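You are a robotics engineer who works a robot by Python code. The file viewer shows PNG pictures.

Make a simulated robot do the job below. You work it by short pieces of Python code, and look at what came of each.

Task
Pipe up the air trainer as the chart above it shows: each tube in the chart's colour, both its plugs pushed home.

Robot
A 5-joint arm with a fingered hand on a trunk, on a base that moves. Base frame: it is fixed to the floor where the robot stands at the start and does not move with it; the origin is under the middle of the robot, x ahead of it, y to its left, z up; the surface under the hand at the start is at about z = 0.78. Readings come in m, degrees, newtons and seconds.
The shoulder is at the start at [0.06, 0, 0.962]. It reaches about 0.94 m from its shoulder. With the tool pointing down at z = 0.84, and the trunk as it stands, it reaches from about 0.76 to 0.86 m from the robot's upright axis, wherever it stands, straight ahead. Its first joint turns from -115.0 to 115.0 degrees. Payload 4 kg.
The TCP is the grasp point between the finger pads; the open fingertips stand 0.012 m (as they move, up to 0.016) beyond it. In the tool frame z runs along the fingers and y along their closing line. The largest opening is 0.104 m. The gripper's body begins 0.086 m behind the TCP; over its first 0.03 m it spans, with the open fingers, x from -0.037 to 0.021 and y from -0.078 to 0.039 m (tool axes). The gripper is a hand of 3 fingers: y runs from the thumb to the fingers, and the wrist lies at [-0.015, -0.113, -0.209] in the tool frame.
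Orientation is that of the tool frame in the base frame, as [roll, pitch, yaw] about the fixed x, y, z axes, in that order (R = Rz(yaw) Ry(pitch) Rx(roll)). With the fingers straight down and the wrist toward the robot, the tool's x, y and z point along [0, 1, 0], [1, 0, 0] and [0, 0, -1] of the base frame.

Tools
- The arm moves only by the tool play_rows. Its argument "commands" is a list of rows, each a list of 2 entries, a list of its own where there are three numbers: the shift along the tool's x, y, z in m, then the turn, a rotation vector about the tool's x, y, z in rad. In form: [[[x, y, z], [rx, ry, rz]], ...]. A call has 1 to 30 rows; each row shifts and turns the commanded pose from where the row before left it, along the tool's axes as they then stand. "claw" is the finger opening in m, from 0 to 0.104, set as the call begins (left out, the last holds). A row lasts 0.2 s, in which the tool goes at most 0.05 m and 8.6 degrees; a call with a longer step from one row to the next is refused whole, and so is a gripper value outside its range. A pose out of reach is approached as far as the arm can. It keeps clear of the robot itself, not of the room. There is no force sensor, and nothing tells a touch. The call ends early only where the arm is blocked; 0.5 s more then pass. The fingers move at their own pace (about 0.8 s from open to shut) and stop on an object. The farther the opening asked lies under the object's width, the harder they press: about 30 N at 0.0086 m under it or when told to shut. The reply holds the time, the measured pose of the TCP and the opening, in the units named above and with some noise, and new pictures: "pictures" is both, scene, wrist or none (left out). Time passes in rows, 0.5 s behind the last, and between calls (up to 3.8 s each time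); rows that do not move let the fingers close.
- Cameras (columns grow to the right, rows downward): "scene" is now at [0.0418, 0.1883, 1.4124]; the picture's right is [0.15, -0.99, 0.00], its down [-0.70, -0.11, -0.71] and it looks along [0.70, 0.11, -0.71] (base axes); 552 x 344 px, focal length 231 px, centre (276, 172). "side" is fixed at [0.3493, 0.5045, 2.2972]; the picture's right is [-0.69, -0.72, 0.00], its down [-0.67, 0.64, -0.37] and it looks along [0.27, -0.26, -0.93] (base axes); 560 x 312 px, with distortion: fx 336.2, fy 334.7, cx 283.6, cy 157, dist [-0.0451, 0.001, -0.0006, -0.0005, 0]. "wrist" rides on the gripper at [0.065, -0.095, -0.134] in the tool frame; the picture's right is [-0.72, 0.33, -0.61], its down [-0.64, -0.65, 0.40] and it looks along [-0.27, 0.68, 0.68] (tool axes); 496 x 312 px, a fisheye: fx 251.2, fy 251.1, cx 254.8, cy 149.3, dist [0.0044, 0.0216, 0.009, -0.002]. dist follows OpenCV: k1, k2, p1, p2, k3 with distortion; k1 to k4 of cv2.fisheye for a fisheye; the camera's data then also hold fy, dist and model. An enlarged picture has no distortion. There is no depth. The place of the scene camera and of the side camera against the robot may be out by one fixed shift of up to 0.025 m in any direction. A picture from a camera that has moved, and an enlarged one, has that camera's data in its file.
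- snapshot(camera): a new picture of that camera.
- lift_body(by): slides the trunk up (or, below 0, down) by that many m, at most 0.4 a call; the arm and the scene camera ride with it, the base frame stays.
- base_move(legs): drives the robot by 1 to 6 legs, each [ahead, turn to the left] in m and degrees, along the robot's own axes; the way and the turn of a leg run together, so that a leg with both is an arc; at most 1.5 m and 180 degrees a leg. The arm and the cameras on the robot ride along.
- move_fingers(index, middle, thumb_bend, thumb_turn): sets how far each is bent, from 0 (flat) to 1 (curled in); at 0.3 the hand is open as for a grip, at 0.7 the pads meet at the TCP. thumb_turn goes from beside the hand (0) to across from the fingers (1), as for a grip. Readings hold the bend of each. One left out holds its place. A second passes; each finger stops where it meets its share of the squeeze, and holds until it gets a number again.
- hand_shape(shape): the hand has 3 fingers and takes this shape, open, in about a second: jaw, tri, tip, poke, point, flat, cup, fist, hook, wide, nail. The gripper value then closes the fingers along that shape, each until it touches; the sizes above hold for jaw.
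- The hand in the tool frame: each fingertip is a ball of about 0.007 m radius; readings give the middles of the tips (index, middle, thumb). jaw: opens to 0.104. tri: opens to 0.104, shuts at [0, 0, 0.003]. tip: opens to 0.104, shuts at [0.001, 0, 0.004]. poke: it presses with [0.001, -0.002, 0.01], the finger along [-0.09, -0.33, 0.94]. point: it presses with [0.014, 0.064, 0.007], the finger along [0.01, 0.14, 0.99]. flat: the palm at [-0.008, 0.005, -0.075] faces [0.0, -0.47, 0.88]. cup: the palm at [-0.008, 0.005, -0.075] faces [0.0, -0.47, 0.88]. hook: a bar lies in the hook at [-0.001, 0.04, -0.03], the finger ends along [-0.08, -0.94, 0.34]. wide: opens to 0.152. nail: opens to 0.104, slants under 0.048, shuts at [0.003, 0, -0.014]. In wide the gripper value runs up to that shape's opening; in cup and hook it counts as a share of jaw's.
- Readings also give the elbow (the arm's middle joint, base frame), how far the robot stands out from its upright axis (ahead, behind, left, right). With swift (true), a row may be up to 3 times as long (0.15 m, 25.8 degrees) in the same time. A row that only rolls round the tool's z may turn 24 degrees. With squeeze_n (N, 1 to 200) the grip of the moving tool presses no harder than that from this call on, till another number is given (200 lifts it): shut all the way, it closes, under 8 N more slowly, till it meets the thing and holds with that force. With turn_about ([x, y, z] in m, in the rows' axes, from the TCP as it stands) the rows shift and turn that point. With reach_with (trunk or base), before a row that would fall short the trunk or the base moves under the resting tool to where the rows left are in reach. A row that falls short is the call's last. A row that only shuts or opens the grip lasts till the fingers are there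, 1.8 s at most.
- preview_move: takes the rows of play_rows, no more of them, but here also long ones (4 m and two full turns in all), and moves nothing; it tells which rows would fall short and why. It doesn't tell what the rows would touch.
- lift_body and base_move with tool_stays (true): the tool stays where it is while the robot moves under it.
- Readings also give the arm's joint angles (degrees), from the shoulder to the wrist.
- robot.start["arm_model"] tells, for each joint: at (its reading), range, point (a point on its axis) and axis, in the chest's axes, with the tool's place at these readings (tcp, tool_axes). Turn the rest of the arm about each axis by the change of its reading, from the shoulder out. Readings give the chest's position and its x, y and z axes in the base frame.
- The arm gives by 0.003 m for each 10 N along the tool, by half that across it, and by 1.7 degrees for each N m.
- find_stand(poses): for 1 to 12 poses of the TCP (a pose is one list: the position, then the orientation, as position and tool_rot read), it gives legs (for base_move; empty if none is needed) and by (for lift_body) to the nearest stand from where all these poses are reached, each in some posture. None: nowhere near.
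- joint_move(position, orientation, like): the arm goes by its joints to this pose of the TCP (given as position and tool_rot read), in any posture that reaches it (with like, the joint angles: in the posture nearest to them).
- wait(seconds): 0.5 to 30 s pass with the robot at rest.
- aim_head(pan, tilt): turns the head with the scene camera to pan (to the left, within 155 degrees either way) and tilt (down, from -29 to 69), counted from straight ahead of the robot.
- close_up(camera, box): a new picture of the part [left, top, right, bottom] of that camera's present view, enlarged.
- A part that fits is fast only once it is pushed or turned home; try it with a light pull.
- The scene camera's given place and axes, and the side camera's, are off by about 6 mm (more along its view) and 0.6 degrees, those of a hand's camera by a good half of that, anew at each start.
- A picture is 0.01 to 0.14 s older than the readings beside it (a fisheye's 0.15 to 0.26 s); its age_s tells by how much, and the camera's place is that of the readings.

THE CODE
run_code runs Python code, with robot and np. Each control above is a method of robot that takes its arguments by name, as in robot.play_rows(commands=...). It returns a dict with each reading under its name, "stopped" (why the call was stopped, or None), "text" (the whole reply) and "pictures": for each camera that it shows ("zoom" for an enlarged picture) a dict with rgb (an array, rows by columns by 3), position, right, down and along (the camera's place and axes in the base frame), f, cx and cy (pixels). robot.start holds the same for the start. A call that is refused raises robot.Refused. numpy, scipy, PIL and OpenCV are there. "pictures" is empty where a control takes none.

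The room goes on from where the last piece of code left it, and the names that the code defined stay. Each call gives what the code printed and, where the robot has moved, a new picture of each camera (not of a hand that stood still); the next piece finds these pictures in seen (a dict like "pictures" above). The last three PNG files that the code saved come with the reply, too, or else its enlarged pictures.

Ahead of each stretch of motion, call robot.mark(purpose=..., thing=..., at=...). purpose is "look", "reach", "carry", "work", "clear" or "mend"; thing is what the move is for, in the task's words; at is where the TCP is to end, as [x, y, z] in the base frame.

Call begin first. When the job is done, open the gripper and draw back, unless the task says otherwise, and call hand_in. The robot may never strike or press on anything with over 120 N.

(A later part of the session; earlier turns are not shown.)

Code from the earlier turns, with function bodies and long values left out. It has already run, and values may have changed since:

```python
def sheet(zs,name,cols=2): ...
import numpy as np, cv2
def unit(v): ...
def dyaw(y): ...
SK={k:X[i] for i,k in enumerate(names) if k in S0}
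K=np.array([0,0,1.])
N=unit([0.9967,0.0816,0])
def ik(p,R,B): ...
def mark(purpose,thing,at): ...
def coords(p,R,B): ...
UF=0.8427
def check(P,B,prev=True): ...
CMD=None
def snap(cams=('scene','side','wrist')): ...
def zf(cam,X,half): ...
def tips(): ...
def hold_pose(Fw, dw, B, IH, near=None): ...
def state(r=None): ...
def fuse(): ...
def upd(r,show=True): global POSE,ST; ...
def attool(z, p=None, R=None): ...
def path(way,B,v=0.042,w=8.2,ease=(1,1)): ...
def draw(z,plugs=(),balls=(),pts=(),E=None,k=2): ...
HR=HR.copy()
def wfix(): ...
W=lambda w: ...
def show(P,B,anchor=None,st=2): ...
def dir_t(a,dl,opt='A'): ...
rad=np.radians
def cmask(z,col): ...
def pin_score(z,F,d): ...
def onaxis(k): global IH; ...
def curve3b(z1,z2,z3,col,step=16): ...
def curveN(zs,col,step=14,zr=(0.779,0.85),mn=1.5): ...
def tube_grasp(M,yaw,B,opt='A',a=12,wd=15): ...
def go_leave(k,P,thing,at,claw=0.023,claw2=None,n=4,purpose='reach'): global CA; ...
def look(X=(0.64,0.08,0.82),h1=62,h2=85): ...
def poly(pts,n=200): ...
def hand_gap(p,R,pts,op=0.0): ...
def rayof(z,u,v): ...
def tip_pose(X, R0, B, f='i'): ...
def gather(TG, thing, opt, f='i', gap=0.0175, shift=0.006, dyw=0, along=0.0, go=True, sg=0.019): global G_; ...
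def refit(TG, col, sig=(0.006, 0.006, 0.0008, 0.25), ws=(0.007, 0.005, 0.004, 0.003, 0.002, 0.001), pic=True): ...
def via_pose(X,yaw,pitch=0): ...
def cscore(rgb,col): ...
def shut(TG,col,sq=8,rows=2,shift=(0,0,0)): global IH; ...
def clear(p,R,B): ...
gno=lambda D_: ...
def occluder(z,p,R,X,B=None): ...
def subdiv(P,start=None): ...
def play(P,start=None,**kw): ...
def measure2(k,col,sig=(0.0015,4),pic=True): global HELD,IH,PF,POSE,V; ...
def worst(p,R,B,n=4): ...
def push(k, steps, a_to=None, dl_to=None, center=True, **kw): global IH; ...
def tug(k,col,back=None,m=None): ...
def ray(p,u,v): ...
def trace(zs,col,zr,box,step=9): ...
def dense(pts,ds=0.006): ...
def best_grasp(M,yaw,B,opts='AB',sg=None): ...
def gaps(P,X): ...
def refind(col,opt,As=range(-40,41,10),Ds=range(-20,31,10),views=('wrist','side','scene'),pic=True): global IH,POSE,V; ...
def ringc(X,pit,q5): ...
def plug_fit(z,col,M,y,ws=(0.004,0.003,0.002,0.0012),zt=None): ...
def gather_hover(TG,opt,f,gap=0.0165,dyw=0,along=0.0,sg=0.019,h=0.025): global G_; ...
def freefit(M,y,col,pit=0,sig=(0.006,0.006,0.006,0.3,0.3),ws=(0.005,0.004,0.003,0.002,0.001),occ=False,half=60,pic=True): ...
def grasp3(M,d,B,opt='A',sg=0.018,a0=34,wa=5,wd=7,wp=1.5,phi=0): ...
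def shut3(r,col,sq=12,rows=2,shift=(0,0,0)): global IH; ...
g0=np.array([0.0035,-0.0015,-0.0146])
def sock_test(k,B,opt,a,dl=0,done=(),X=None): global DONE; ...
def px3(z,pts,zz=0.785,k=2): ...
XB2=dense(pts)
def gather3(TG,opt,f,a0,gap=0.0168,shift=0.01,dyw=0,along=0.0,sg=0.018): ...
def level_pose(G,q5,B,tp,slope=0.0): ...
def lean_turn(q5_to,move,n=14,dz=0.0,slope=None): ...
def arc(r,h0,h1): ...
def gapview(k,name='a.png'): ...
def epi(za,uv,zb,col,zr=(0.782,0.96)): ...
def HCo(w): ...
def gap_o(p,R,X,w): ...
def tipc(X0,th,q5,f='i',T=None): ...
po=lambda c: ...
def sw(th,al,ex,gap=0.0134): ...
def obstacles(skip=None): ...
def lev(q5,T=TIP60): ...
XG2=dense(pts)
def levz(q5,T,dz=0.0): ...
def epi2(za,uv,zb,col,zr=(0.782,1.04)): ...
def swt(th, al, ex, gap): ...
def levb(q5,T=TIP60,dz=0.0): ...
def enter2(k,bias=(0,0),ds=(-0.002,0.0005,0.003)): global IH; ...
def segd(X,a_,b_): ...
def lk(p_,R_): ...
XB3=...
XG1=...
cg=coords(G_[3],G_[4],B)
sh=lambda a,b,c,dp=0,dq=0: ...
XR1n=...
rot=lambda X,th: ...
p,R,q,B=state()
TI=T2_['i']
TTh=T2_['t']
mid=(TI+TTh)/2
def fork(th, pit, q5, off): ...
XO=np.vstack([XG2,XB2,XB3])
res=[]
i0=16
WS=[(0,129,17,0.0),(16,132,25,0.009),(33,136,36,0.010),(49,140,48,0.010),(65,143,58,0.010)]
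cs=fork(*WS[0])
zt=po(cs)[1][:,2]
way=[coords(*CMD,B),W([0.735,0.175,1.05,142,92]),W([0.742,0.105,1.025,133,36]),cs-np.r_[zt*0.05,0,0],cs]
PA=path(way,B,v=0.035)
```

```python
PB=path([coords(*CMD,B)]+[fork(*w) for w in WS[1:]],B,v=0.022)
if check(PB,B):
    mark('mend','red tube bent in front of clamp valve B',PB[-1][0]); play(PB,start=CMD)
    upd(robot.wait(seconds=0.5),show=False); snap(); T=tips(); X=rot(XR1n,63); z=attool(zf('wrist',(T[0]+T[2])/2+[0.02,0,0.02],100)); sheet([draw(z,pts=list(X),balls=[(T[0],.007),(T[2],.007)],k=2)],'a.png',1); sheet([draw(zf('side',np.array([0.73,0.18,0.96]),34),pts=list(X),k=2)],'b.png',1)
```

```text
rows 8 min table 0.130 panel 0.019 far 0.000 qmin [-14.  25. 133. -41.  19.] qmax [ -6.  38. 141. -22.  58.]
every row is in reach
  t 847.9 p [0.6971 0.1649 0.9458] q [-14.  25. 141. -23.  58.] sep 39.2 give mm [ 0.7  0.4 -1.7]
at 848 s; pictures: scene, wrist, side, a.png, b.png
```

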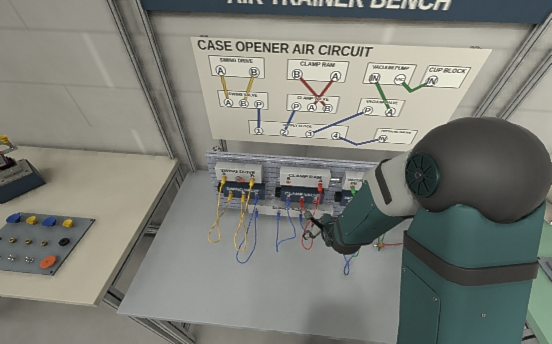

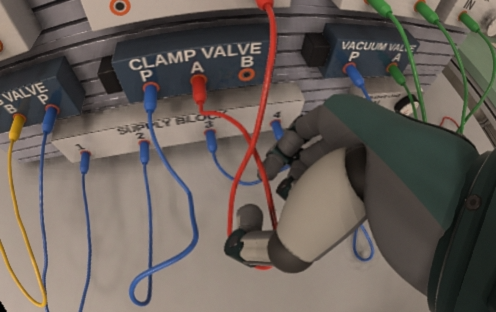

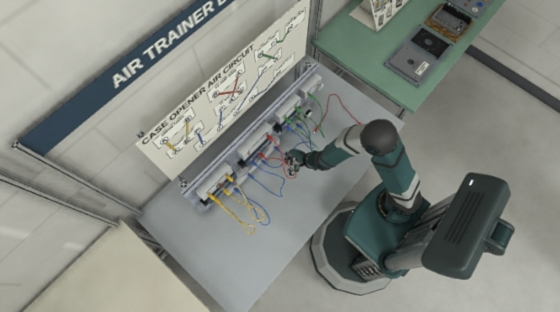

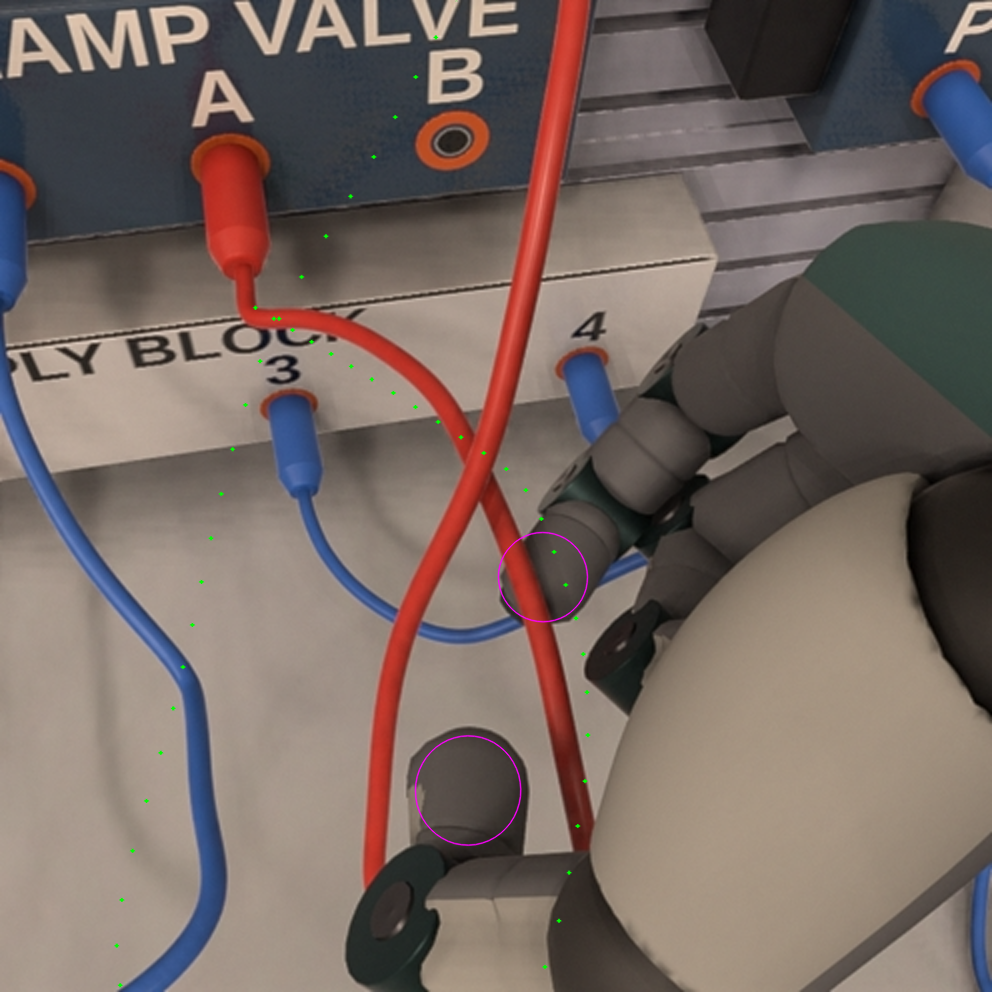

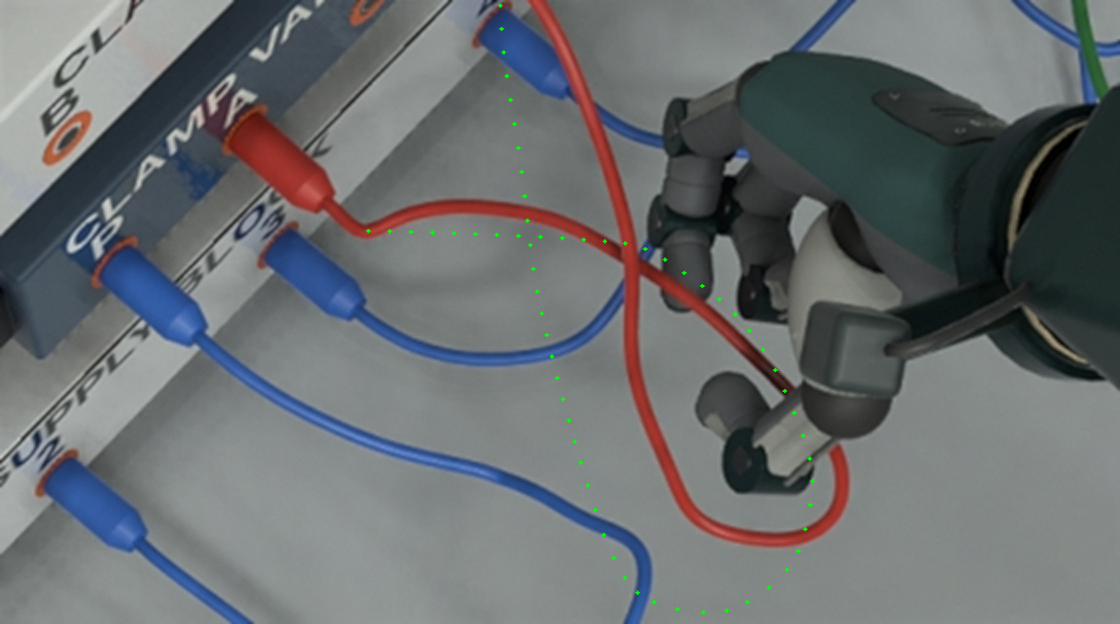

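```python
POSE=fuse(); ZW2=attool(zf('wrist',(T[0]+T[2])/2+[0.02,0,0.02],100)); ZD2=zf('side',np.array([0.73,0.18,0.96]),34); ZS2=zf('scene',np.array([0.73,0.16,0.96]),50)
for uv in [(367,231),(410,215),(470,207),(540,217),(600,240),(680,293),(750,352),(838,460),(835,515),(780,540),(715,527),(675,478),(640,400),(630,300),(618,190),(590,110),(555,30)]:
    print(uv,'wrist',epi2(ZD2,uv,ZW2,'R',zr=(0.88,1.05)),'scene',epi2(ZD2,uv,ZS2,'R',zr=(0.88,1.05)))
sheet([draw(ZS2,k=2)],'a.png',1)
```

```text
(367, 231) wrist [[0.789, 0.193, 0.93], [0.786, 0.195, 0.941], [0.782, 0.198, 0.952]] scene [[0.787, 0.194, 0.936], [0.786, 0.195, 0.939], [0.785, 0.196, 0.943], [0.778, 0.201, 0.964], [0.776, 0.202, 0.971]]
(410, 215) wrist [[0.782, 0.183, 0.937], [0.772, 0.191, 0.97], [0.772, 0.191, 0.971], [0.772, 0.192, 0.972], [0.772, 0.192, 0.972], [0.771, 0.192, 0.973], [0.771, 0.192, 0.975], [0.77, 0.193, 0.977], [0.77, 0.193, 0.978], [0.77, 0.193, 0.978], [0.769, 0.194, 0.981], [0.768, 0.194, 0.983], [0.767, 0.195, 0.986], [0.767, 0.195, 0.986]] scene [[0.781, 0.184, 0.941], [0.767, 0.195, 0.985], [0.762, 0.199, 1.001], [0.762, 0.199, 1.002], [0.762, 0.199, 1.002], [0.762, 0.199, 1.002], [0.762, 0.199, 1.003], [0.762, 0.199, 1.004], [0.761, 0.2, 1.005], [0.761, 0.2, 1.006], [0.76, 0.2, 1.008], [0.76, 0.201, 1.009]]
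(470, 207) wrist [[0.772, 0.172, 0.942], [0.752, 0.188, 1.008]] scene [[0.74, 0.197, 1.045], [0.74, 0.198, 1.046]]
(540, 217) wrist [[0.775, 0.144, 0.88], [0.77, 0.148, 0.896], [0.77, 0.149, 0.896], [0.765, 0.154, 0.915], [0.761, 0.156, 0.927], [0.76, 0.158, 0.931], [0.758, 0.16, 0.94]] scene []
(600, 240) wrist [[0.739, 0.156, 0.951], [0.738, 0.157, 0.953], [0.733, 0.161, 0.972]] scene []
(680, 293) wrist [[0.707, 0.158, 0.976], [0.706, 0.159, 0.98], [0.698, 0.167, 1.01], [0.698, 0.167, 1.011], [0.698, 0.167, 1.011], [0.688, 0.178, 1.05]] scene [[0.711, 0.154, 0.962], [0.701, 0.164, 0.999]]
(750, 352) wrist [[0.688, 0.151, 0.958], [0.682, 0.158, 0.983]] scene [[0.67, 0.171, 1.031]]
(838, 460) wrist [] scene [[0.657, 0.149, 0.933], [0.632, 0.18, 1.05]]
(835, 515) wrist [] scene [[0.651, 0.156, 0.916], [0.629, 0.182, 1.019]]
(780, 540) wrist [] scene [[0.658, 0.169, 0.906], [0.657, 0.169, 0.91], [0.648, 0.18, 0.951]]
(715, 527) wrist [] scene [[0.678, 0.172, 0.88], [0.676, 0.174, 0.887], [0.676, 0.175, 0.891], [0.675, 0.176, 0.895], [0.674, 0.176, 0.898]]
(675, 478) wrist [[0.686, 0.18, 0.919]] scene [[0.687, 0.179, 0.917]]
(640, 400) wrist [[0.703, 0.176, 0.938]] scene [[0.704, 0.175, 0.936]]
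(630, 300) wrist [[0.718, 0.165, 0.963], [0.697, 0.186, 1.042], [0.696, 0.187, 1.046]] scene [[0.718, 0.165, 0.963]]
(618, 190) wrist [[0.734, 0.154, 0.992], [0.731, 0.157, 1.001]] scene [[0.734, 0.154, 0.992]]
(590, 110) wrist [[0.772, 0.128, 0.933], [0.75, 0.148, 1.007], [0.747, 0.151, 1.018]] scene [[0.75, 0.148, 1.007]]
(555, 30) wrist [[0.769, 0.142, 1.017]] scene [[0.767, 0.144, 1.021]]
at 848 s; pictures: a.png
```

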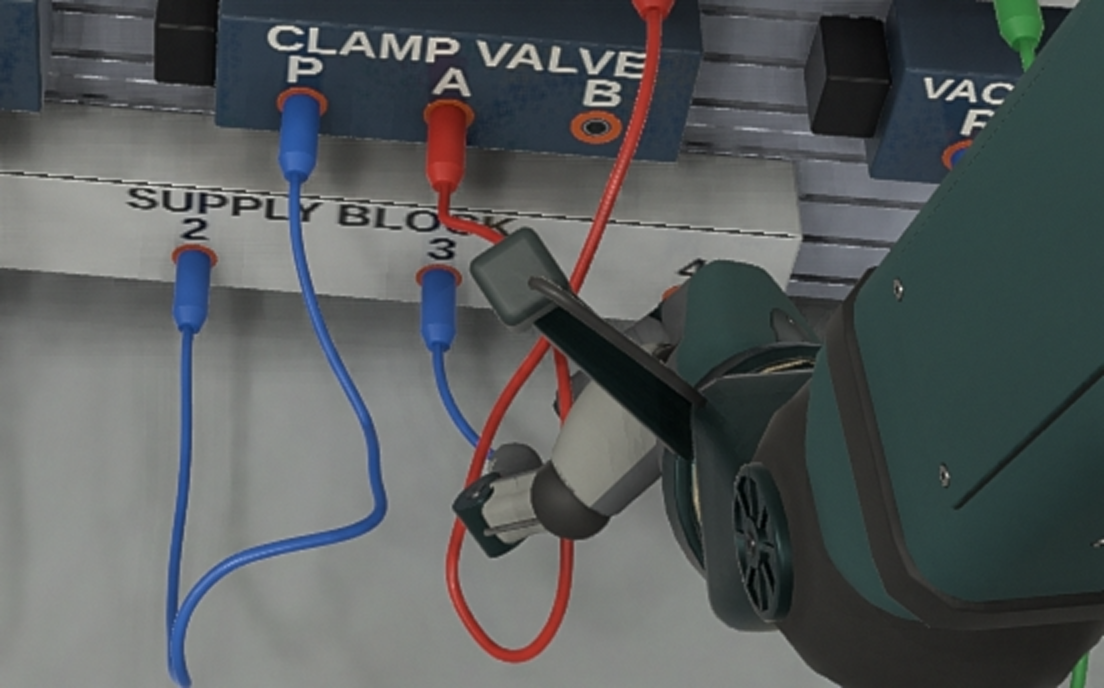

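```python
XR1=dense([SK['CVA']-N*0.03,(0.787,0.194,0.936),(0.781,0.184,0.939),(0.772,0.172,0.942),(0.756,0.161,0.946),(0.738,0.157,0.953),(0.711,0.155,0.964),(0.687,0.152,0.96),(0.657,0.149,0.935),(0.651,0.156,0.916),(0.658,0.169,0.906),(0.674,0.176,0.90),(0.687,0.179,0.917),(0.704,0.175,0.936),(0.718,0.165,0.963),(0.734,0.154,0.992),(0.75,0.148,1.007),(0.768,0.143,1.02),SK['CRA']-N*0.03])
for a in (32,36,40,44):
    n=dir_t(a,-2,'B'); o=[]
    for b in (0,0.028,0.05):
        pp=hold_pose(SK['CVB']-N*(b+0.016),N,B,(g0,n)); h=hand_gap(*pp,XR1); o.append((round(h[0]*1000),h[1],gap_o(*pp,np.vstack([XG2,XB2]),0.023),round(clear(*pp,B)[1]*1000)))
    print(a,o)
p,R,q,B=state(); print(tips().round(3),R[:,1].round(2),R[:,2].round(2))
```

```text
32 [(5, 7, (42, 12), 8), (-5, 7, (26, 3), 19), (-3, 7, (20, 3), 31)]
36 [(5, 7, (42, 10), 9), (-5, 7, (23, 3), 22), (-2, 7, (18, 3), 31)]
40 [(6, 7, (38, 10), 11), (-4, 7, (20, 3), 26), (0, 7, (16, 3), 32)]
44 [(7, 7, (34, 10), 11), (-3, 7, (17, 3), 29), (1, 6, (14, 3), 32)]
[[0.714 0.15  0.954]
 [0.686 0.134 0.981]
 [0.68  0.167 0.963]] [ 0.85 -0.47 -0.23] [ 0.08  0.55 -0.83]
at 848 s; pictures: none, as the robot has not moved
```

```python
cN=coords(*CMD,B); I0=CMD[0]+CMD[1]@TI
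PC=path([cN,tipc(I0+[0,0.011,0.002],144,68,T=TI),tipc(I0+[0.001,0.022,0.005],145,78,T=TI)],B,v=0.012)
ce=coords(*PC[-1],B); zt=PC[-1][1][:,2]; print(PC[-1][1][:,1].round(2),zt.round(2),[gap_o(p_,R_,XB3,0.05) for p_,R_ in PC])
way=[ce,ce+np.r_[-zt*0.02+K*0.006,0,0],ce+np.r_[-zt*0.05+K*0.025,0,0],W([0.665,0.08,1.075,160,42]),W([0.62,-0.11,1.035,190,-42]),W([0.615,-0.25,0.92,215,-105]),cg+[0,0,0.03,0,0]]
PD=[PC[-1]]+path(way,B); print(gaps(PD,np.vstack([XG2,XB2,XG1]))); print(gaps(PD,XR1+[0,0.012,0])); show(PD,B,st=3); check(PC+PD,B)
```

```text
[ 0.7  -0.59 -0.4 ] [ 0.15  0.67 -0.73] [(27, 1), (23, 1), (23, 1), (24, 1)]
[73, 67, 63, 61, 69, 73, 75, 73, 65, 59, 57, 59, 67, 64, 60, 59, 60, 62, 58, 58, 64, 76, 91, 109, 131, 148, 156]
[-4, 5, 28, 63, 87, 103, 116, 129, 144, 159, 173, 185, 198, 211, 222, 234, 247, 262, 277, 291, 307, 324, 343, 364, 386, 402, 411]
[0.704 0.191 0.957] [-17.  24. 139. -18.  78.] [0.168 0.057] head 59 pitch -3 
[0.69  0.139 1.039] [-11.   6. 143.  -2.  75.] [0.251 0.073] head 55 pitch -5 
[0.669 0.091 1.074] [ -5.  -1. 136.  23.  48.] [0.29  0.092] head 74 pitch -22 
[0.649 0.027 1.071] [  3.   3. 129.  37.  18.] [0.284 0.093] head 99 pitch -31 
[ 0.63  -0.042  1.056] [ 12.  11. 123.  46. -12.] [0.262 0.095] head 127 pitch -29 
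[ 0.62  -0.11   1.035] [ 20.  21. 114.  55. -42.] [0.236 0.104] head 150 pitch -19 
[ 0.617 -0.173  0.999] [ 26.  33. 104.  63. -71.] [0.201 0.096] head 169 pitch -9 
[ 0.615 -0.234  0.939] [ 33.  49.  90.  73. -98.] [0.148 0.097] head -174 pitch -4 
[ 0.632 -0.291  0.845] [  38.   75.   58.   92. -122.] [0.066 0.108] head -162 pitch -6 
[ 0.644 -0.308  0.805] [  39.   92.   32.  106. -129.] [0.03  0.111] head -159 pitch -7 
rows 31 min table 0.030 panel 0.056 far 0.000 qmin [ -17.   -1.   32.  -22. -129.] qmax [ 39.  92. 143. 106.  78.]
every row is in reach
at 848 s; pictures: scene, wrist, side
```

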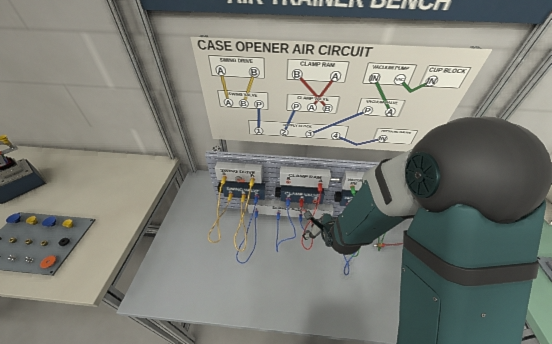

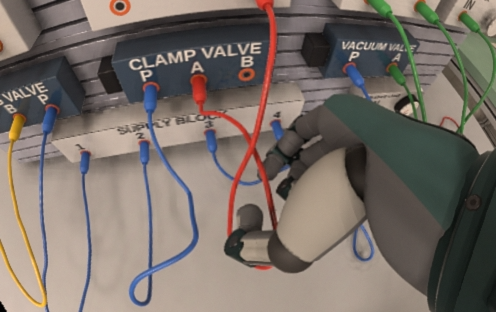

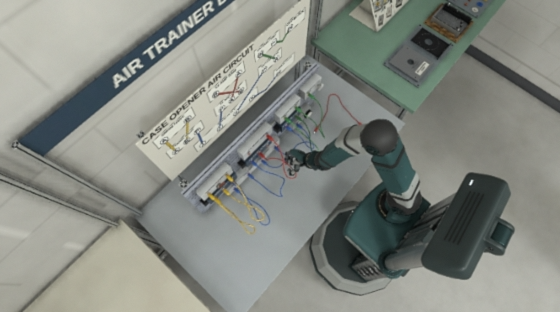

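```python
if check(PC+PD[:5],B):
    mark('mend','red tube bent in front of clamp valve B',PC[-1][0]); play(PC,start=CMD)
    mark('clear','red tube bent in front of clamp valve B',PD[4][0]); play(PD[:5],start=CMD,claw=0.05,squeeze_n=12)
    snap(); POSE=fuse(); X=np.array([0.73,0.17,0.96]); ZW2=attool(zf('wrist',X,90)); ZD2=zf('side',X,34); ZS2=zf('scene',X,50)
    sheet([draw(ZW2,pts=list(XR1),k=2)],'a.png',1); sheet([draw(ZD2,pts=list(XR1),k=2)],'b.png',1)
```

```text
rows 9 min table 0.167 panel 0.056 far 0.000 qmin [-17.   1. 139. -22.  62.] qmax [ -8.  25. 143.   8.  78.]
every row is in reach
  t 849.7 p [0.7018 0.1911 0.954 ] q [-17.  25. 139. -19.  78.] sep 39.2 give mm [ 1.1  0.1 -2.9]
  t 851.7 p [0.6789 0.1217 1.058 ] q [ -9.   1. 141.   8.  66.] sep 63.8 give mm [0.4 1.7 0.7]
at 852 s; pictures: scene, wrist, side, a.png, b.png
```

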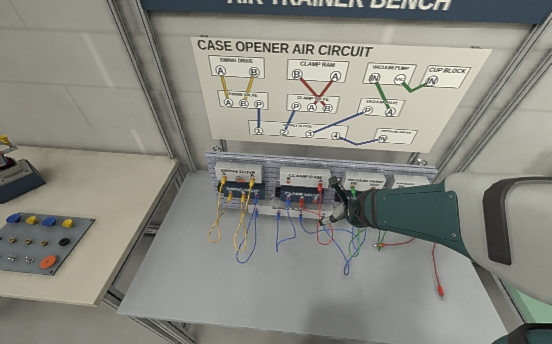

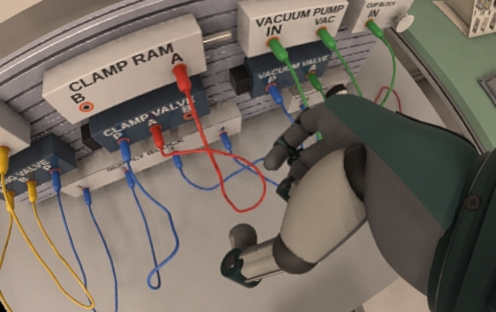

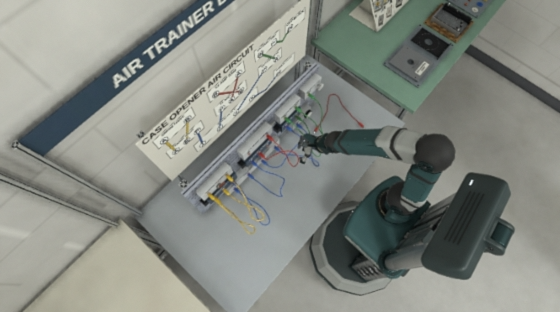

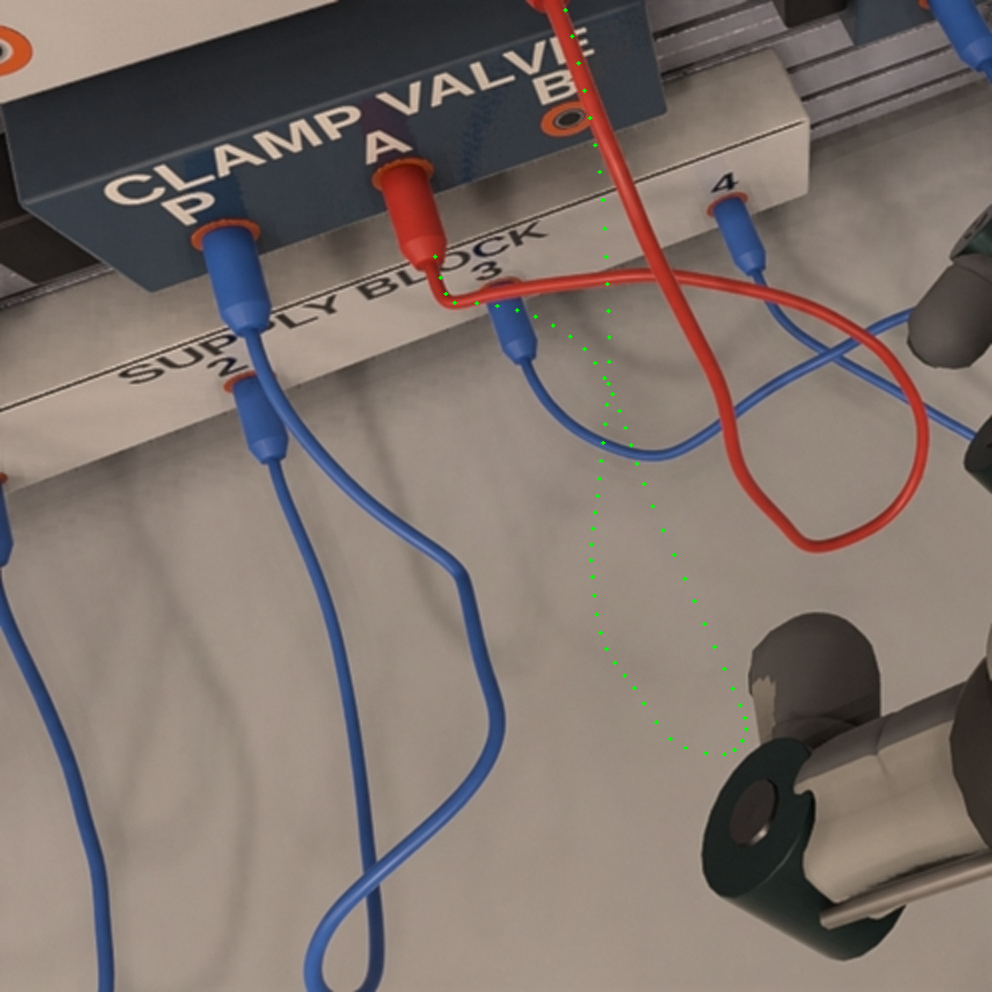

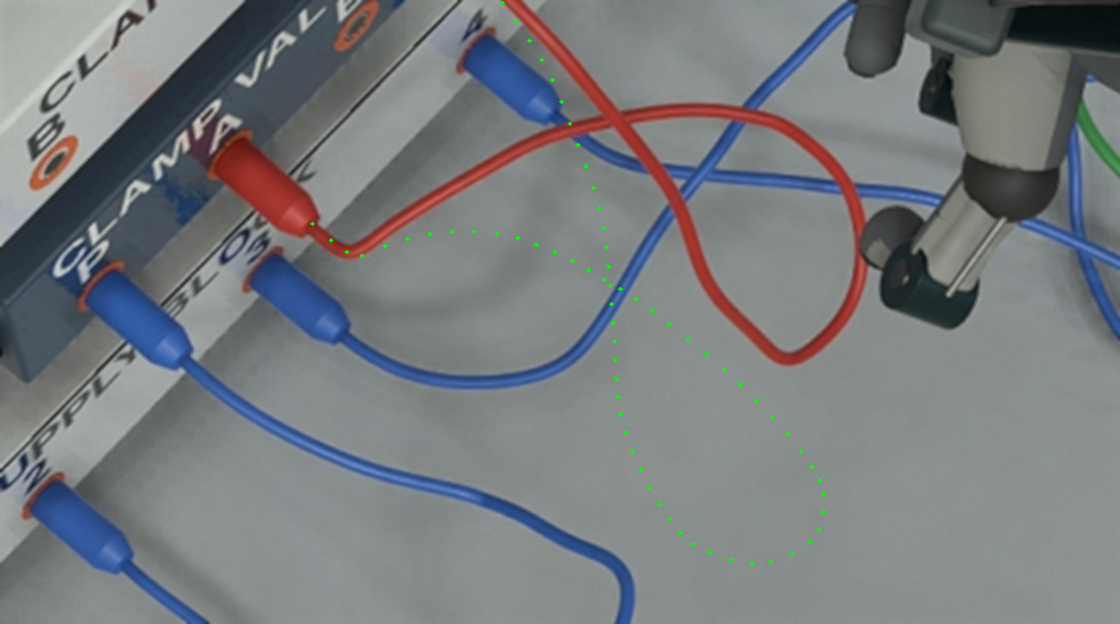

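```python
for uv in [(350,252),(420,210),(500,160),(570,130),(650,112),(740,113),(810,145),(855,205),(855,290),(820,338),(790,358),(730,310),(697,255),(668,190),(610,105),(540,25)]:
    print(uv,'wrist',epi2(ZD2,uv,ZW2,'R',zr=(0.85,1.04))[:5],'scene',epi2(ZD2,uv,ZS2,'R',zr=(0.85,1.04))[:5])
```

```text
(350, 252) wrist [[0.795, 0.189, 0.916], [0.787, 0.195, 0.94]] scene [[0.787, 0.195, 0.941], [0.786, 0.196, 0.944], [0.78, 0.2, 0.963], [0.778, 0.202, 0.97]]
(420, 210) wrist [[0.785, 0.172, 0.933], [0.782, 0.174, 0.942], [0.767, 0.186, 0.99]] scene [[0.783, 0.174, 0.941], [0.755, 0.196, 1.03]]
(500, 160) wrist [[0.806, 0.124, 0.85], [0.793, 0.136, 0.892], [0.781, 0.146, 0.933], [0.748, 0.175, 1.04]] scene [[0.779, 0.148, 0.94], [0.778, 0.149, 0.943]]
(570, 130) wrist [[0.769, 0.132, 0.95], [0.764, 0.137, 0.968]] scene [[0.774, 0.127, 0.934], [0.773, 0.128, 0.938]]
(650, 112) wrist [[0.749, 0.122, 0.979], [0.734, 0.137, 1.03]] scene [[0.731, 0.14, 1.04]]
(740, 113) wrist [[0.744, 0.093, 0.941]] scene [[0.763, 0.072, 0.873], [0.762, 0.074, 0.878], [0.761, 0.075, 0.882], [0.755, 0.082, 0.903], [0.753, 0.083, 0.908]]
(810, 145) wrist [[0.731, 0.079, 0.918]] scene [[0.728, 0.082, 0.928], [0.727, 0.084, 0.932], [0.721, 0.091, 0.955], [0.72, 0.092, 0.959]]
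(855, 205) wrist [[0.715, 0.076, 0.896]] scene [[0.714, 0.077, 0.9]]
(855, 290) wrist [[0.709, 0.08, 0.85], [0.707, 0.082, 0.857], [0.706, 0.083, 0.863], [0.704, 0.085, 0.869], [0.7, 0.09, 0.886]] scene [[0.702, 0.089, 0.88]]
(820, 338) wrist [[0.695, 0.109, 0.893], [0.695, 0.11, 0.896]] scene [[0.7, 0.104, 0.873], [0.669, 0.14, 1.002]]
(790, 358) wrist [[0.697, 0.118, 0.891]] scene [[0.701, 0.114, 0.876], [0.689, 0.128, 0.926]]
(730, 310) wrist [[0.71, 0.13, 0.924]] scene [[0.707, 0.133, 0.935]]
(697, 255) wrist [[0.72, 0.133, 0.951]] scene [[0.719, 0.133, 0.954]]
(668, 190) wrist [[0.732, 0.132, 0.975]] scene [[0.731, 0.133, 0.978], [0.72, 0.144, 1.017]]
(610, 105) wrist [[0.748, 0.137, 1.012]] scene [[0.748, 0.137, 1.011]]
(540, 25) wrist [[0.771, 0.14, 1.028]] scene [[0.772, 0.139, 1.025]]
at 852 s; pictures: none, as the robot has not moved
```

```python
XR1=dense([(0.787,0.194,0.937),(0.783,0.174,0.939),(0.779,0.148,0.939),(0.772,0.129,0.94),(0.760,0.110,0.94),(0.745,0.093,0.937),(0.729,0.081,0.923),(0.714,0.077,0.898),(0.702,0.089,0.882),(0.698,0.106,0.882),(0.698,0.118,0.889),(0.709,0.131,0.928),(0.72,0.133,0.952),(0.732,0.132,0.976),(0.748,0.137,1.01),(0.772,0.139,1.026),SK['CRA']-N*0.03])
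XU=XR1[XR1[:,2]>0.965]; p,R,q,B=state()
def hard(p_,R_,w=0.023):
    C=p_+HCo(w)@R_.T; oc,orr=obstacles(); do=(np.linalg.norm(C[:,None]-oc[None],axis=2)-orr).min(1)-HR; du=UF-C@N-HR
    return round(min(do.min(),du.min())*1000)
res=[]
for y0 in (0.165,0.155,0.145,0.135):
    S=XR1[:20][np.abs(XR1[:20,1]-y0).argmin()]
    for pit in (100,110,120,130,140):
        for q5 in (-60,-45,-30,-15,0,15,30,45,60,75):
            c=tipc(S+[0.012,0,-0.004],pit,q5,T=TI); p_,R_=po(c); m=[]
            for b in (0,0.02,0.045):
                pp=p_-R_[:,2]*b; m.append((hard(pp,R_),gap_o(pp,R_,XU,0.023)[0],gap_o(pp,R_,XO,0.023)[0],np.degrees(ik(pp,R_,B)[0][2])))
            m=np.array(m); res.append((min(m[:,0].min()-3,m[:,1].min(),m[:,2].min()+5),y0,pit,q5,m[:,:3].min(0),round(m[:,3].max())))
for y0 in (0.165,0.155,0.145,0.135):
    for r_ in sorted([r for r in res if r[1]==y0],key=lambda r:-r[0])[:5]: print(r_)
```

```text
(np.float64(6.0), 0.165, 100, 75, array([ 9.,  8., 25.]), 136)
(np.float64(5.0), 0.165, 100, -45, array([ 9.,  5., 34.]), 139)
(np.float64(3.0), 0.165, 100, -60, array([ 6.,  5., 26.]), 139)
(np.float64(2.0), 0.165, 100, 60, array([13.,  2., 28.]), 137)
(np.float64(1.0), 0.165, 100, -30, array([13.,  1., 32.]), 140)
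(np.float64(14.0), 0.155, 100, 75, array([17., 14., 19.]), 136)
(np.float64(12.0), 0.155, 100, 60, array([21., 12., 19.]), 137)
(np.float64(7.0), 0.155, 100, -60, array([11.,  7., 31.]), 140)
(np.float64(6.0), 0.155, 100, 45, array([26.,  6., 26.]), 138)
(np.float64(6.0), 0.155, 110, 60, array([21.,  6., 17.]), 140)
(np.float64(14.0), 0.145, 100, 60, array([25., 14., 14.]), 138)
(np.float64(13.0), 0.145, 100, 75, array([21., 13., 16.]), 137)
(np.float64(11.0), 0.145, 100, 45, array([30., 11., 21.]), 139)
(np.float64(6.0), 0.145, 110, 45, array([25.,  6., 22.]), 141)
(np.float64(5.0), 0.145, 100, -60, array([13.,  5., 33.]), 140)
(np.float64(14.0), 0.135, 100, 45, array([35., 14., 13.]), 140)
(np.float64(13.0), 0.135, 100, 75, array([32., 13.,  9.]), 138)
(np.float64(11.0), 0.135, 100, 30, array([35., 11., 24.]), 141)
(np.float64(10.0), 0.135, 100, 60, array([35., 13.,  5.]), 139)
(np.float64(5.0), 0.135, 110, 30, array([29.,  5., 27.]), 142)
at 852 s; pictures: none, as the robot has not moved
```

```python
A1=np.array([0.787,0.194,0.937]); ax=unit(np.array([0.792,0.139,1.026])-A1)
def hook(h,pit,q5,dz=0.0,L=0.046,gap=0.009):
    d=dyaw(rad(h)); return tipc(A1+d*L+np.cross(K,d)*gap+K*(dz-0.003),pit,q5,T=TI)
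WS=[(260,102,55,0.0,0.046,0.0125),(235,106,55,0.002),(210,112,56,0.005),(190,118,58,0.009),(172,123,60,0.013)]
for w in WS:
    c=hook(*w); p_,R_=po(c); X=rot(XR1,(260-w[0])*0.8); cl=clear(p_,R_,B)
    print(w,'i',(p_+R_@TI).round(3),'t',(p_+R_@TTh).round(3),np.degrees(cl[2]).round(0),'hard',hard(p_,R_),'lower',gap_o(p_,R_,X[11:30],0.023),'upper',gap_o(p_,R_,X[36:],0.023),'others',gap_o(p_,R_,XO,0.023),'y',R_[:,1].round(2),'z',R_[:,2].round(2))
cs=hook(*WS[0]); zt=po(cs)[1][:,2]
for via in ([W([0.70,0.095,1.03,128,60]),W([0.735,0.10,0.985,110,56])],[W([0.715,0.09,1.02,125,60])],[W([0.70,0.085,1.03,128,60]),W([0.74,0.095,0.975,108,56])]):
    PA=path([coords(*CMD,B)]+via+[cs-np.r_[zt*0.03,0,0],cs],B,v=0.03); print([gap_o(p_,R_,XR1,0.023)[0] for p_,R_ in PA]); print(gaps(PA,XO)); check(PA,B)
```

```text
(260, 102, 55, 0.0, 0.046, 0.0125) i [0.791 0.147 0.934] t [0.759 0.164 0.923] [-11.  57. 131. -87.  55.] hard 27 lower (2, 8) upper (-8, 7) others (41, 13) y [ 0.81 -0.49  0.32] z [ 0.59  0.63 -0.5 ]
(235, 106, 55, 0.002) i [0.768 0.151 0.936] t [0.734 0.167 0.927] [-12.  54. 136. -84.  55.] hard 35 lower (0, 11) upper (-8, 6) others (32, 5) y [ 0.84 -0.47  0.27] z [ 0.54  0.64 -0.55]
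(210, 112, 56, 0.005) i [0.752 0.163 0.939] t [0.717 0.179 0.933] [-14.  49. 139. -76.  56.] hard 33 lower (-2, 7) upper (6, 6) others (16, 5) y [ 0.88 -0.45  0.19] z [ 0.46  0.64 -0.61]
(190, 118, 58, 0.009) i [0.743 0.177 0.943] t [0.708 0.192 0.941] [-16.  43. 141. -66.  58.] hard 31 lower (-16, 7) upper (19, 5) others (5, 5) y [ 0.9  -0.43  0.09] z [ 0.38  0.65 -0.66]
(172, 123, 60, 0.013) i [0.74  0.191 0.947] t [0.704 0.206 0.948] [-18.  39. 140. -56.  60.] hard 26 lower (-5, 7) upper (25, 5) others (4, 5) y [ 0.91 -0.42  0.01] z [ 0.31  0.66 -0.69]
[74, 75, 72, 65, 51, 31, 11, -4, 0, -1, -8]
[65, 55, 45, 36, 22, 10, -1, 11, 28, 41, 41]
rows 11 min table 0.127 panel 0.027 far 0.000 qmin [-11.   1. 131. -89.  55.] qmax [ -5.  57. 153.   3.  65.]
would fall short: row 3, 4, 5, 6, 7, 8 (row 3: joint 3 at its end (1 is at the shoulder); short by 0.014 m and 7.0 degrees; another posture of the arm reaches the last pose; with reach_with the robot looks for a place from which the rows are in reach)
[73, 72, 69, 57, 37, 13, -4, 1, -1, -8]
[64, 52, 39, 22, 13, 6, 13, 27, 40, 41]
rows 10 min table 0.127 panel 0.027 far 0.000 qmin [-11.   1. 131. -89.  55.] qmax [ -4.  57. 151.   2.  65.]
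would fall short: row 3, 4, 5, 6, 7, 8 (row 3: joint 3 at its end (1 is at the shoulder); short by 0.017 m and 8.0 degrees; another posture of the arm reaches the last pose; with reach_with the robot looks for a place from which the rows are in reach)
[76, 80, 79, 71, 54, 34, 16, -7, 0, -1, -8]
[63, 51, 40, 31, 14, 3, -7, 8, 27, 41, 41]
rows 11 min table 0.127 panel 0.027 far 0.000 qmin [-11.   1. 131. -89.  55.] qmax [ -3.  57. 153.   3.  65.]
would fall short: row 2, 3, 4, 5, 6, 7, 8 (row 2: joint 3 at its end (1 is at the shoulder); short by 0.004 m and 2.0 degrees; another posture of the arm reaches the last pose; with reach_with the robot looks for a place from which the rows are in reach)
at 853 s; pictures: scene, wrist, side
```

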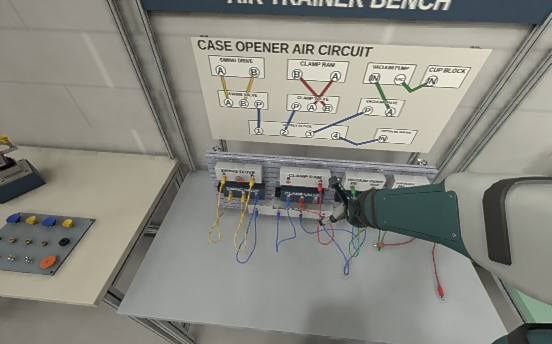

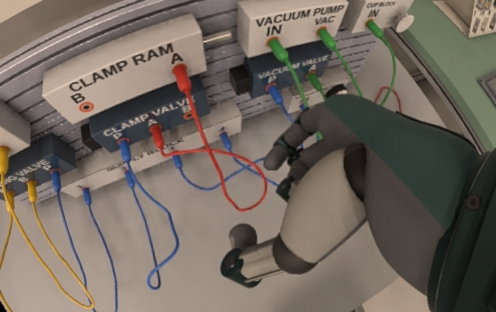

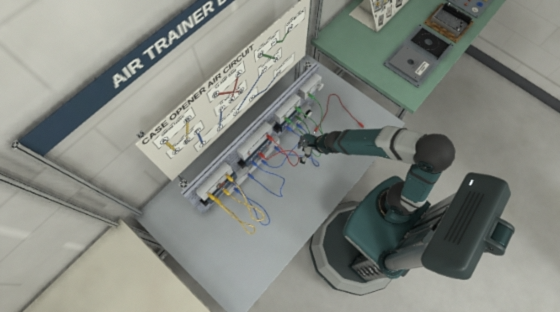

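```python
res=[]
for i0 in (13,14,15,16,17,18):
    for pit in (125,132,140,148):
        for q5 in (0,10,20,30,40):
            c=tipc(XR1[i0],pit,q5,T=mid+np.array([0,0,-0.006])); p_,R_=po(c); far=np.vstack([XR1[:i0-4],XR1[i0+5:]]); m=[]
            for b in (0,0.02,0.04,0.06):
                pp=p_-R_[:,2]*b; m.append((gap_o(pp,R_,far,0.023)[0],gap_o(pp,R_,XO,0.023)[0],hard(pp,R_),np.degrees(ik(pp,R_,B)[0][2])))
            m=np.array(m)
            if m[:,3].max()<145: res.append((m[:,:3].min(),i0,XR1[i0].round(3),pit,q5,m[:,:3].min(0),round(m[:,3].max())))
for r_ in sorted(res,key=lambda r:-r[0])[:10]: print(r_)
```

```text
(np.float64(14.0), 16, array([0.756, 0.105, 0.94 ]), 125, 20, array([14., 19., 32.]), 143)
(np.float64(14.0), 16, array([0.756, 0.105, 0.94 ]), 132, 20, array([14., 19., 25.]), 139)
(np.float64(14.0), 16, array([0.756, 0.105, 0.94 ]), 140, 20, array([14., 20., 21.]), 133)
(np.float64(14.0), 16, array([0.756, 0.105, 0.94 ]), 148, 20, array([14., 20., 17.]), 127)
(np.float64(13.0), 14, array([0.763, 0.114, 0.94 ]), 132, 10, array([13., 34., 14.]), 137)
(np.float64(13.0), 15, array([0.76, 0.11, 0.94]), 125, 10, array([13., 27., 26.]), 142)
(np.float64(13.0), 15, array([0.76, 0.11, 0.94]), 125, 20, array([13., 23., 28.]), 142)
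(np.float64(13.0), 17, array([0.752, 0.1  , 0.939]), 148, 20, array([13., 16., 16.]), 128)
(np.float64(12.0), 14, array([0.763, 0.114, 0.94 ]), 125, 10, array([12., 29., 21.]), 141)
(np.float64(12.0), 15, array([0.76, 0.11, 0.94]), 132, 10, array([12., 31., 20.]), 137)
at 853 s; pictures: none, as the robot has not moved
```

```python
i0=16; cs=tipc(XR1[i0],134,20,T=mid+np.array([0,0,-0.006])); zt=po(cs)[1][:,2]; print((po(cs)[0]+po(cs)[1]@TI).round(3))
PA=path([coords(*CMD,B),W([0.715,0.105,1.035,143,40]),cs-np.r_[zt*0.05,0,0],cs],B,v=0.035); print([gap_o(p_,R_,XR1,0.04)[0] for p_,R_ in PA]); print(gaps(PA,XO)); check(PA,B)
WP=[((0.748,0.114,0.935),134,30,15),((0.733,0.137,0.938),134,42,38),((0.735,0.165,0.942),131,53,55),((0.742,0.193,0.946),127,62,70)]
for X_,pit,q5,th in WP:
    c=tipc(np.array(X_),pit,q5,T=TI); p_,R_=po(c); X=rot(XR1,th); cl=clear(p_,R_,B)
    print(X_,'t',(p_+R_@TTh).round(3),np.degrees(cl[2]).round(0),'hard',hard(p_,R_),'upper',gap_o(p_,R_,X[36:],0.023),'others',gap_o(p_,R_,XO,0.023),'y',R_[:,1].round(2),'z',R_[:,2].round(2))
PB=path([cs]+[tipc(np.array(w[0]),w[1],w[2],T=TI) for w in WP],B,v=0.022); check(PB,B,prev=False)
```

```text
[0.776 0.104 0.935]
[65, 59, 50, 43, 38, 30, 22, 10, 4]
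[68, 64, 55, 45, 35, 28, 18, 18, 20]
rows 9 min table 0.143 panel 0.022 far 0.000 qmin [ -8.   2. 134. -34.  20.] qmax [ -6.  34. 140.   7.  62.]
every row is in reach
(0.748, 0.114, 0.935) t [0.71  0.122 0.934] [ -8.  33. 139. -38.  30.] hard 49 upper (15, 5) others (26, 11) y [ 0.97 -0.24  0.08] z [ 0.16  0.33 -0.93]
(0.733, 0.137, 0.938) t [0.696 0.148 0.94 ] [-11.  32. 141. -39.  42.] hard 53 upper (22, 5) others (45, 11) y [ 0.94 -0.33  0.01] z [ 0.17  0.45 -0.88]
(0.735, 0.165, 0.942) t [0.699 0.179 0.945] [-15.  34. 141. -44.  53.] hard 42 upper (22, 5) others (19, 5) y [ 0.92 -0.4  -0.03] z [ 0.22  0.56 -0.8 ]
(0.742, 0.193, 0.946) t [0.707 0.208 0.95 ] [-18.  36. 139. -49.  62.] hard 23 upper (21, 5) others (7, 1) y [ 0.9  -0.43 -0.06] z [ 0.27  0.66 -0.71]
rows 8 min table 0.144 panel 0.023 far 0.000 qmin [-18.  32. 136. -49.  22.] qmax [ -7.  36. 141. -35.  62.]
at 853 s; pictures: scene, wrist, side
```

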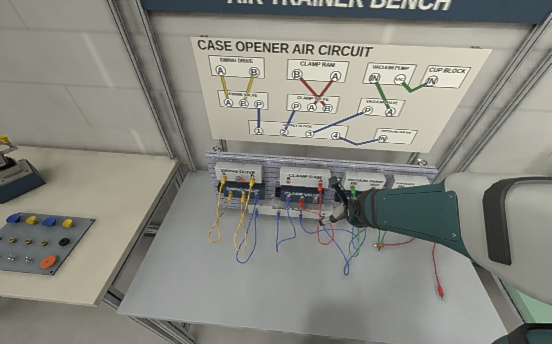

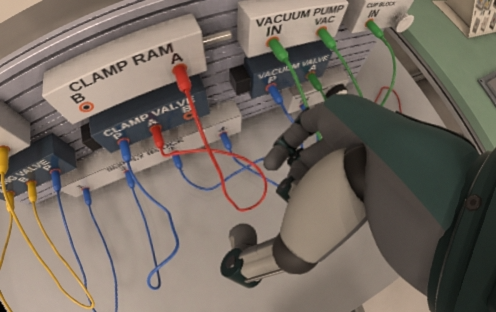

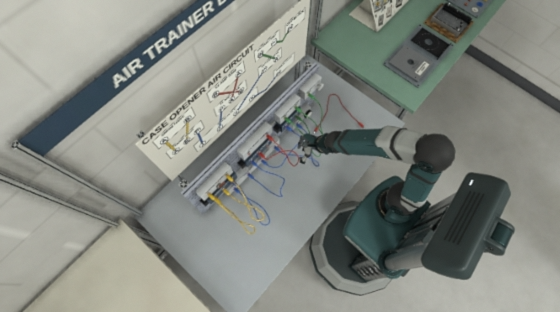

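```python
if check(PA,B):
    mark('mend','kink in the red tube at clamp valve A',PB[-1][0]); play(PA,start=CMD,claw=0.023,squeeze_n=12); z=wfix()
    snap(('side',)); T=tips(); sheet([draw(zf('side',(T[0]+T[2])/2,24),balls=[(T[0],.007),(T[2],.007)],k=2)],'b.png',1); print(T.round(3))
```

```text
rows 9 min table 0.143 panel 0.022 far 0.000 qmin [ -8.   2. 134. -34.  20.] qmax [ -6.  34. 140.   7.  62.]
every row is in reach
  t 855.0 p [0.7568 0.1083 0.9177] q [ -7.  34. 134. -34.  20.] sep 36.2 give mm [ 1.1  1.6 -2. ]
[[0.772 0.105 0.933]
 [0.745 0.089 0.96 ]
 [0.736 0.108 0.93 ]]
at 855 s; pictures: scene, wrist, side, b.png
```

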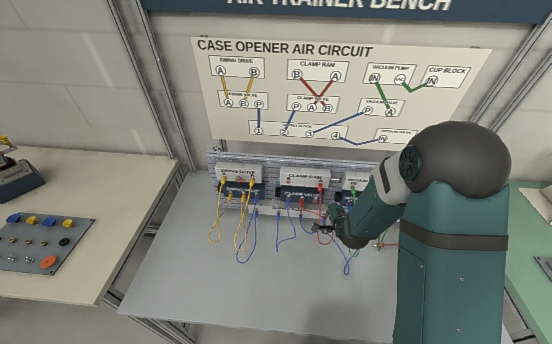

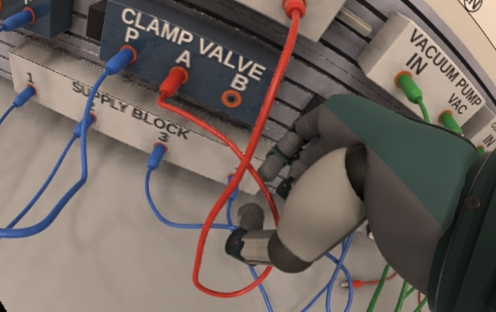

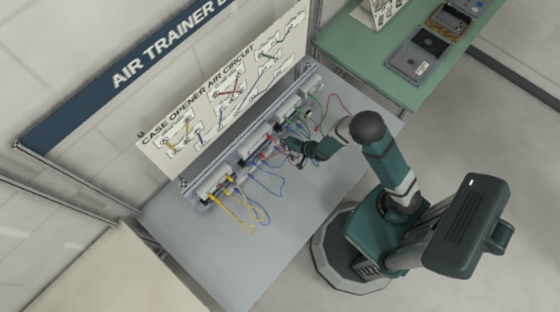

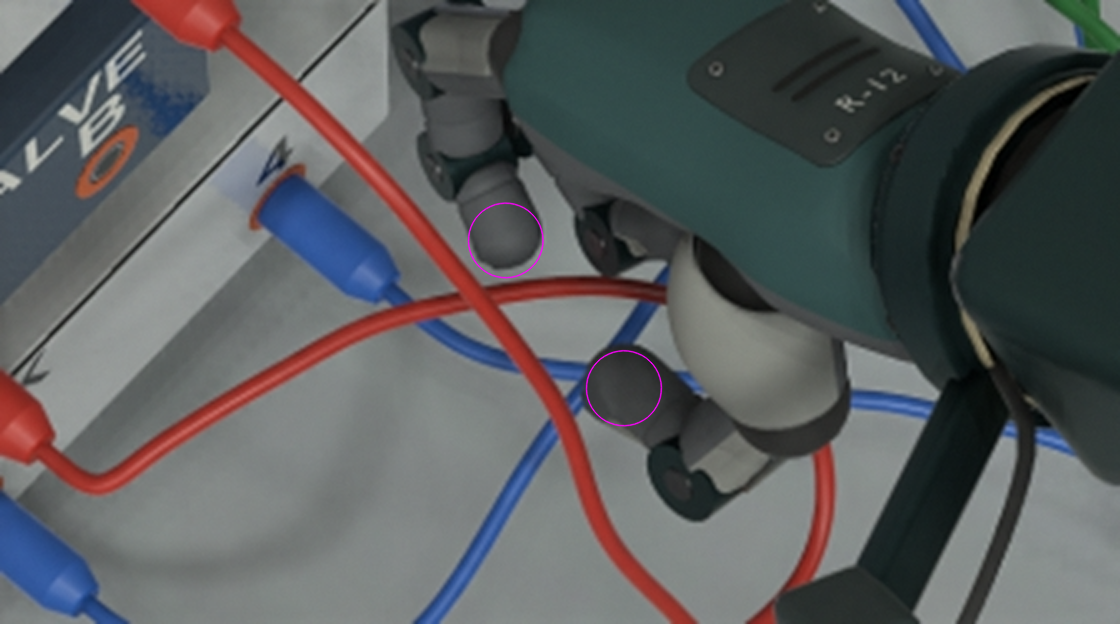

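```python
PB=path([coords(*CMD,B)]+[tipc(np.array(w[0]),w[1],w[2],T=TI) for w in WP],B,v=0.02)
if check(PB,B):
    play(PB,start=CMD); upd(robot.wait(seconds=0.5),show=False); snap(); POSE=fuse(); T=tips(); print(T.round(3)); X=np.array([0.75,0.19,0.95])
    ZW2=attool(zf('wrist',X,100)); ZD2=zf('side',X,30); sheet([draw(ZW2,balls=[(T[0],.007),(T[2],.007)],k=2)],'a.png',1); sheet([draw(ZD2,k=2)],'b.png',1)
```

```text
rows 8 min table 0.144 panel 0.023 far 0.000 qmin [-18.  32. 136. -49.  22.] qmax [ -7.  36. 141. -35.  62.]
every row is in reach
  t 856.9 p [0.7235 0.2088 0.9344] q [-18.  37. 140. -49.  62.] sep 36.2 give mm [-0.6  1.4 -1.6]
[[0.736 0.193 0.944]
 [0.704 0.174 0.961]
 [0.703 0.208 0.947]]
at 857 s; pictures: scene, wrist, side, a.png, b.png
```

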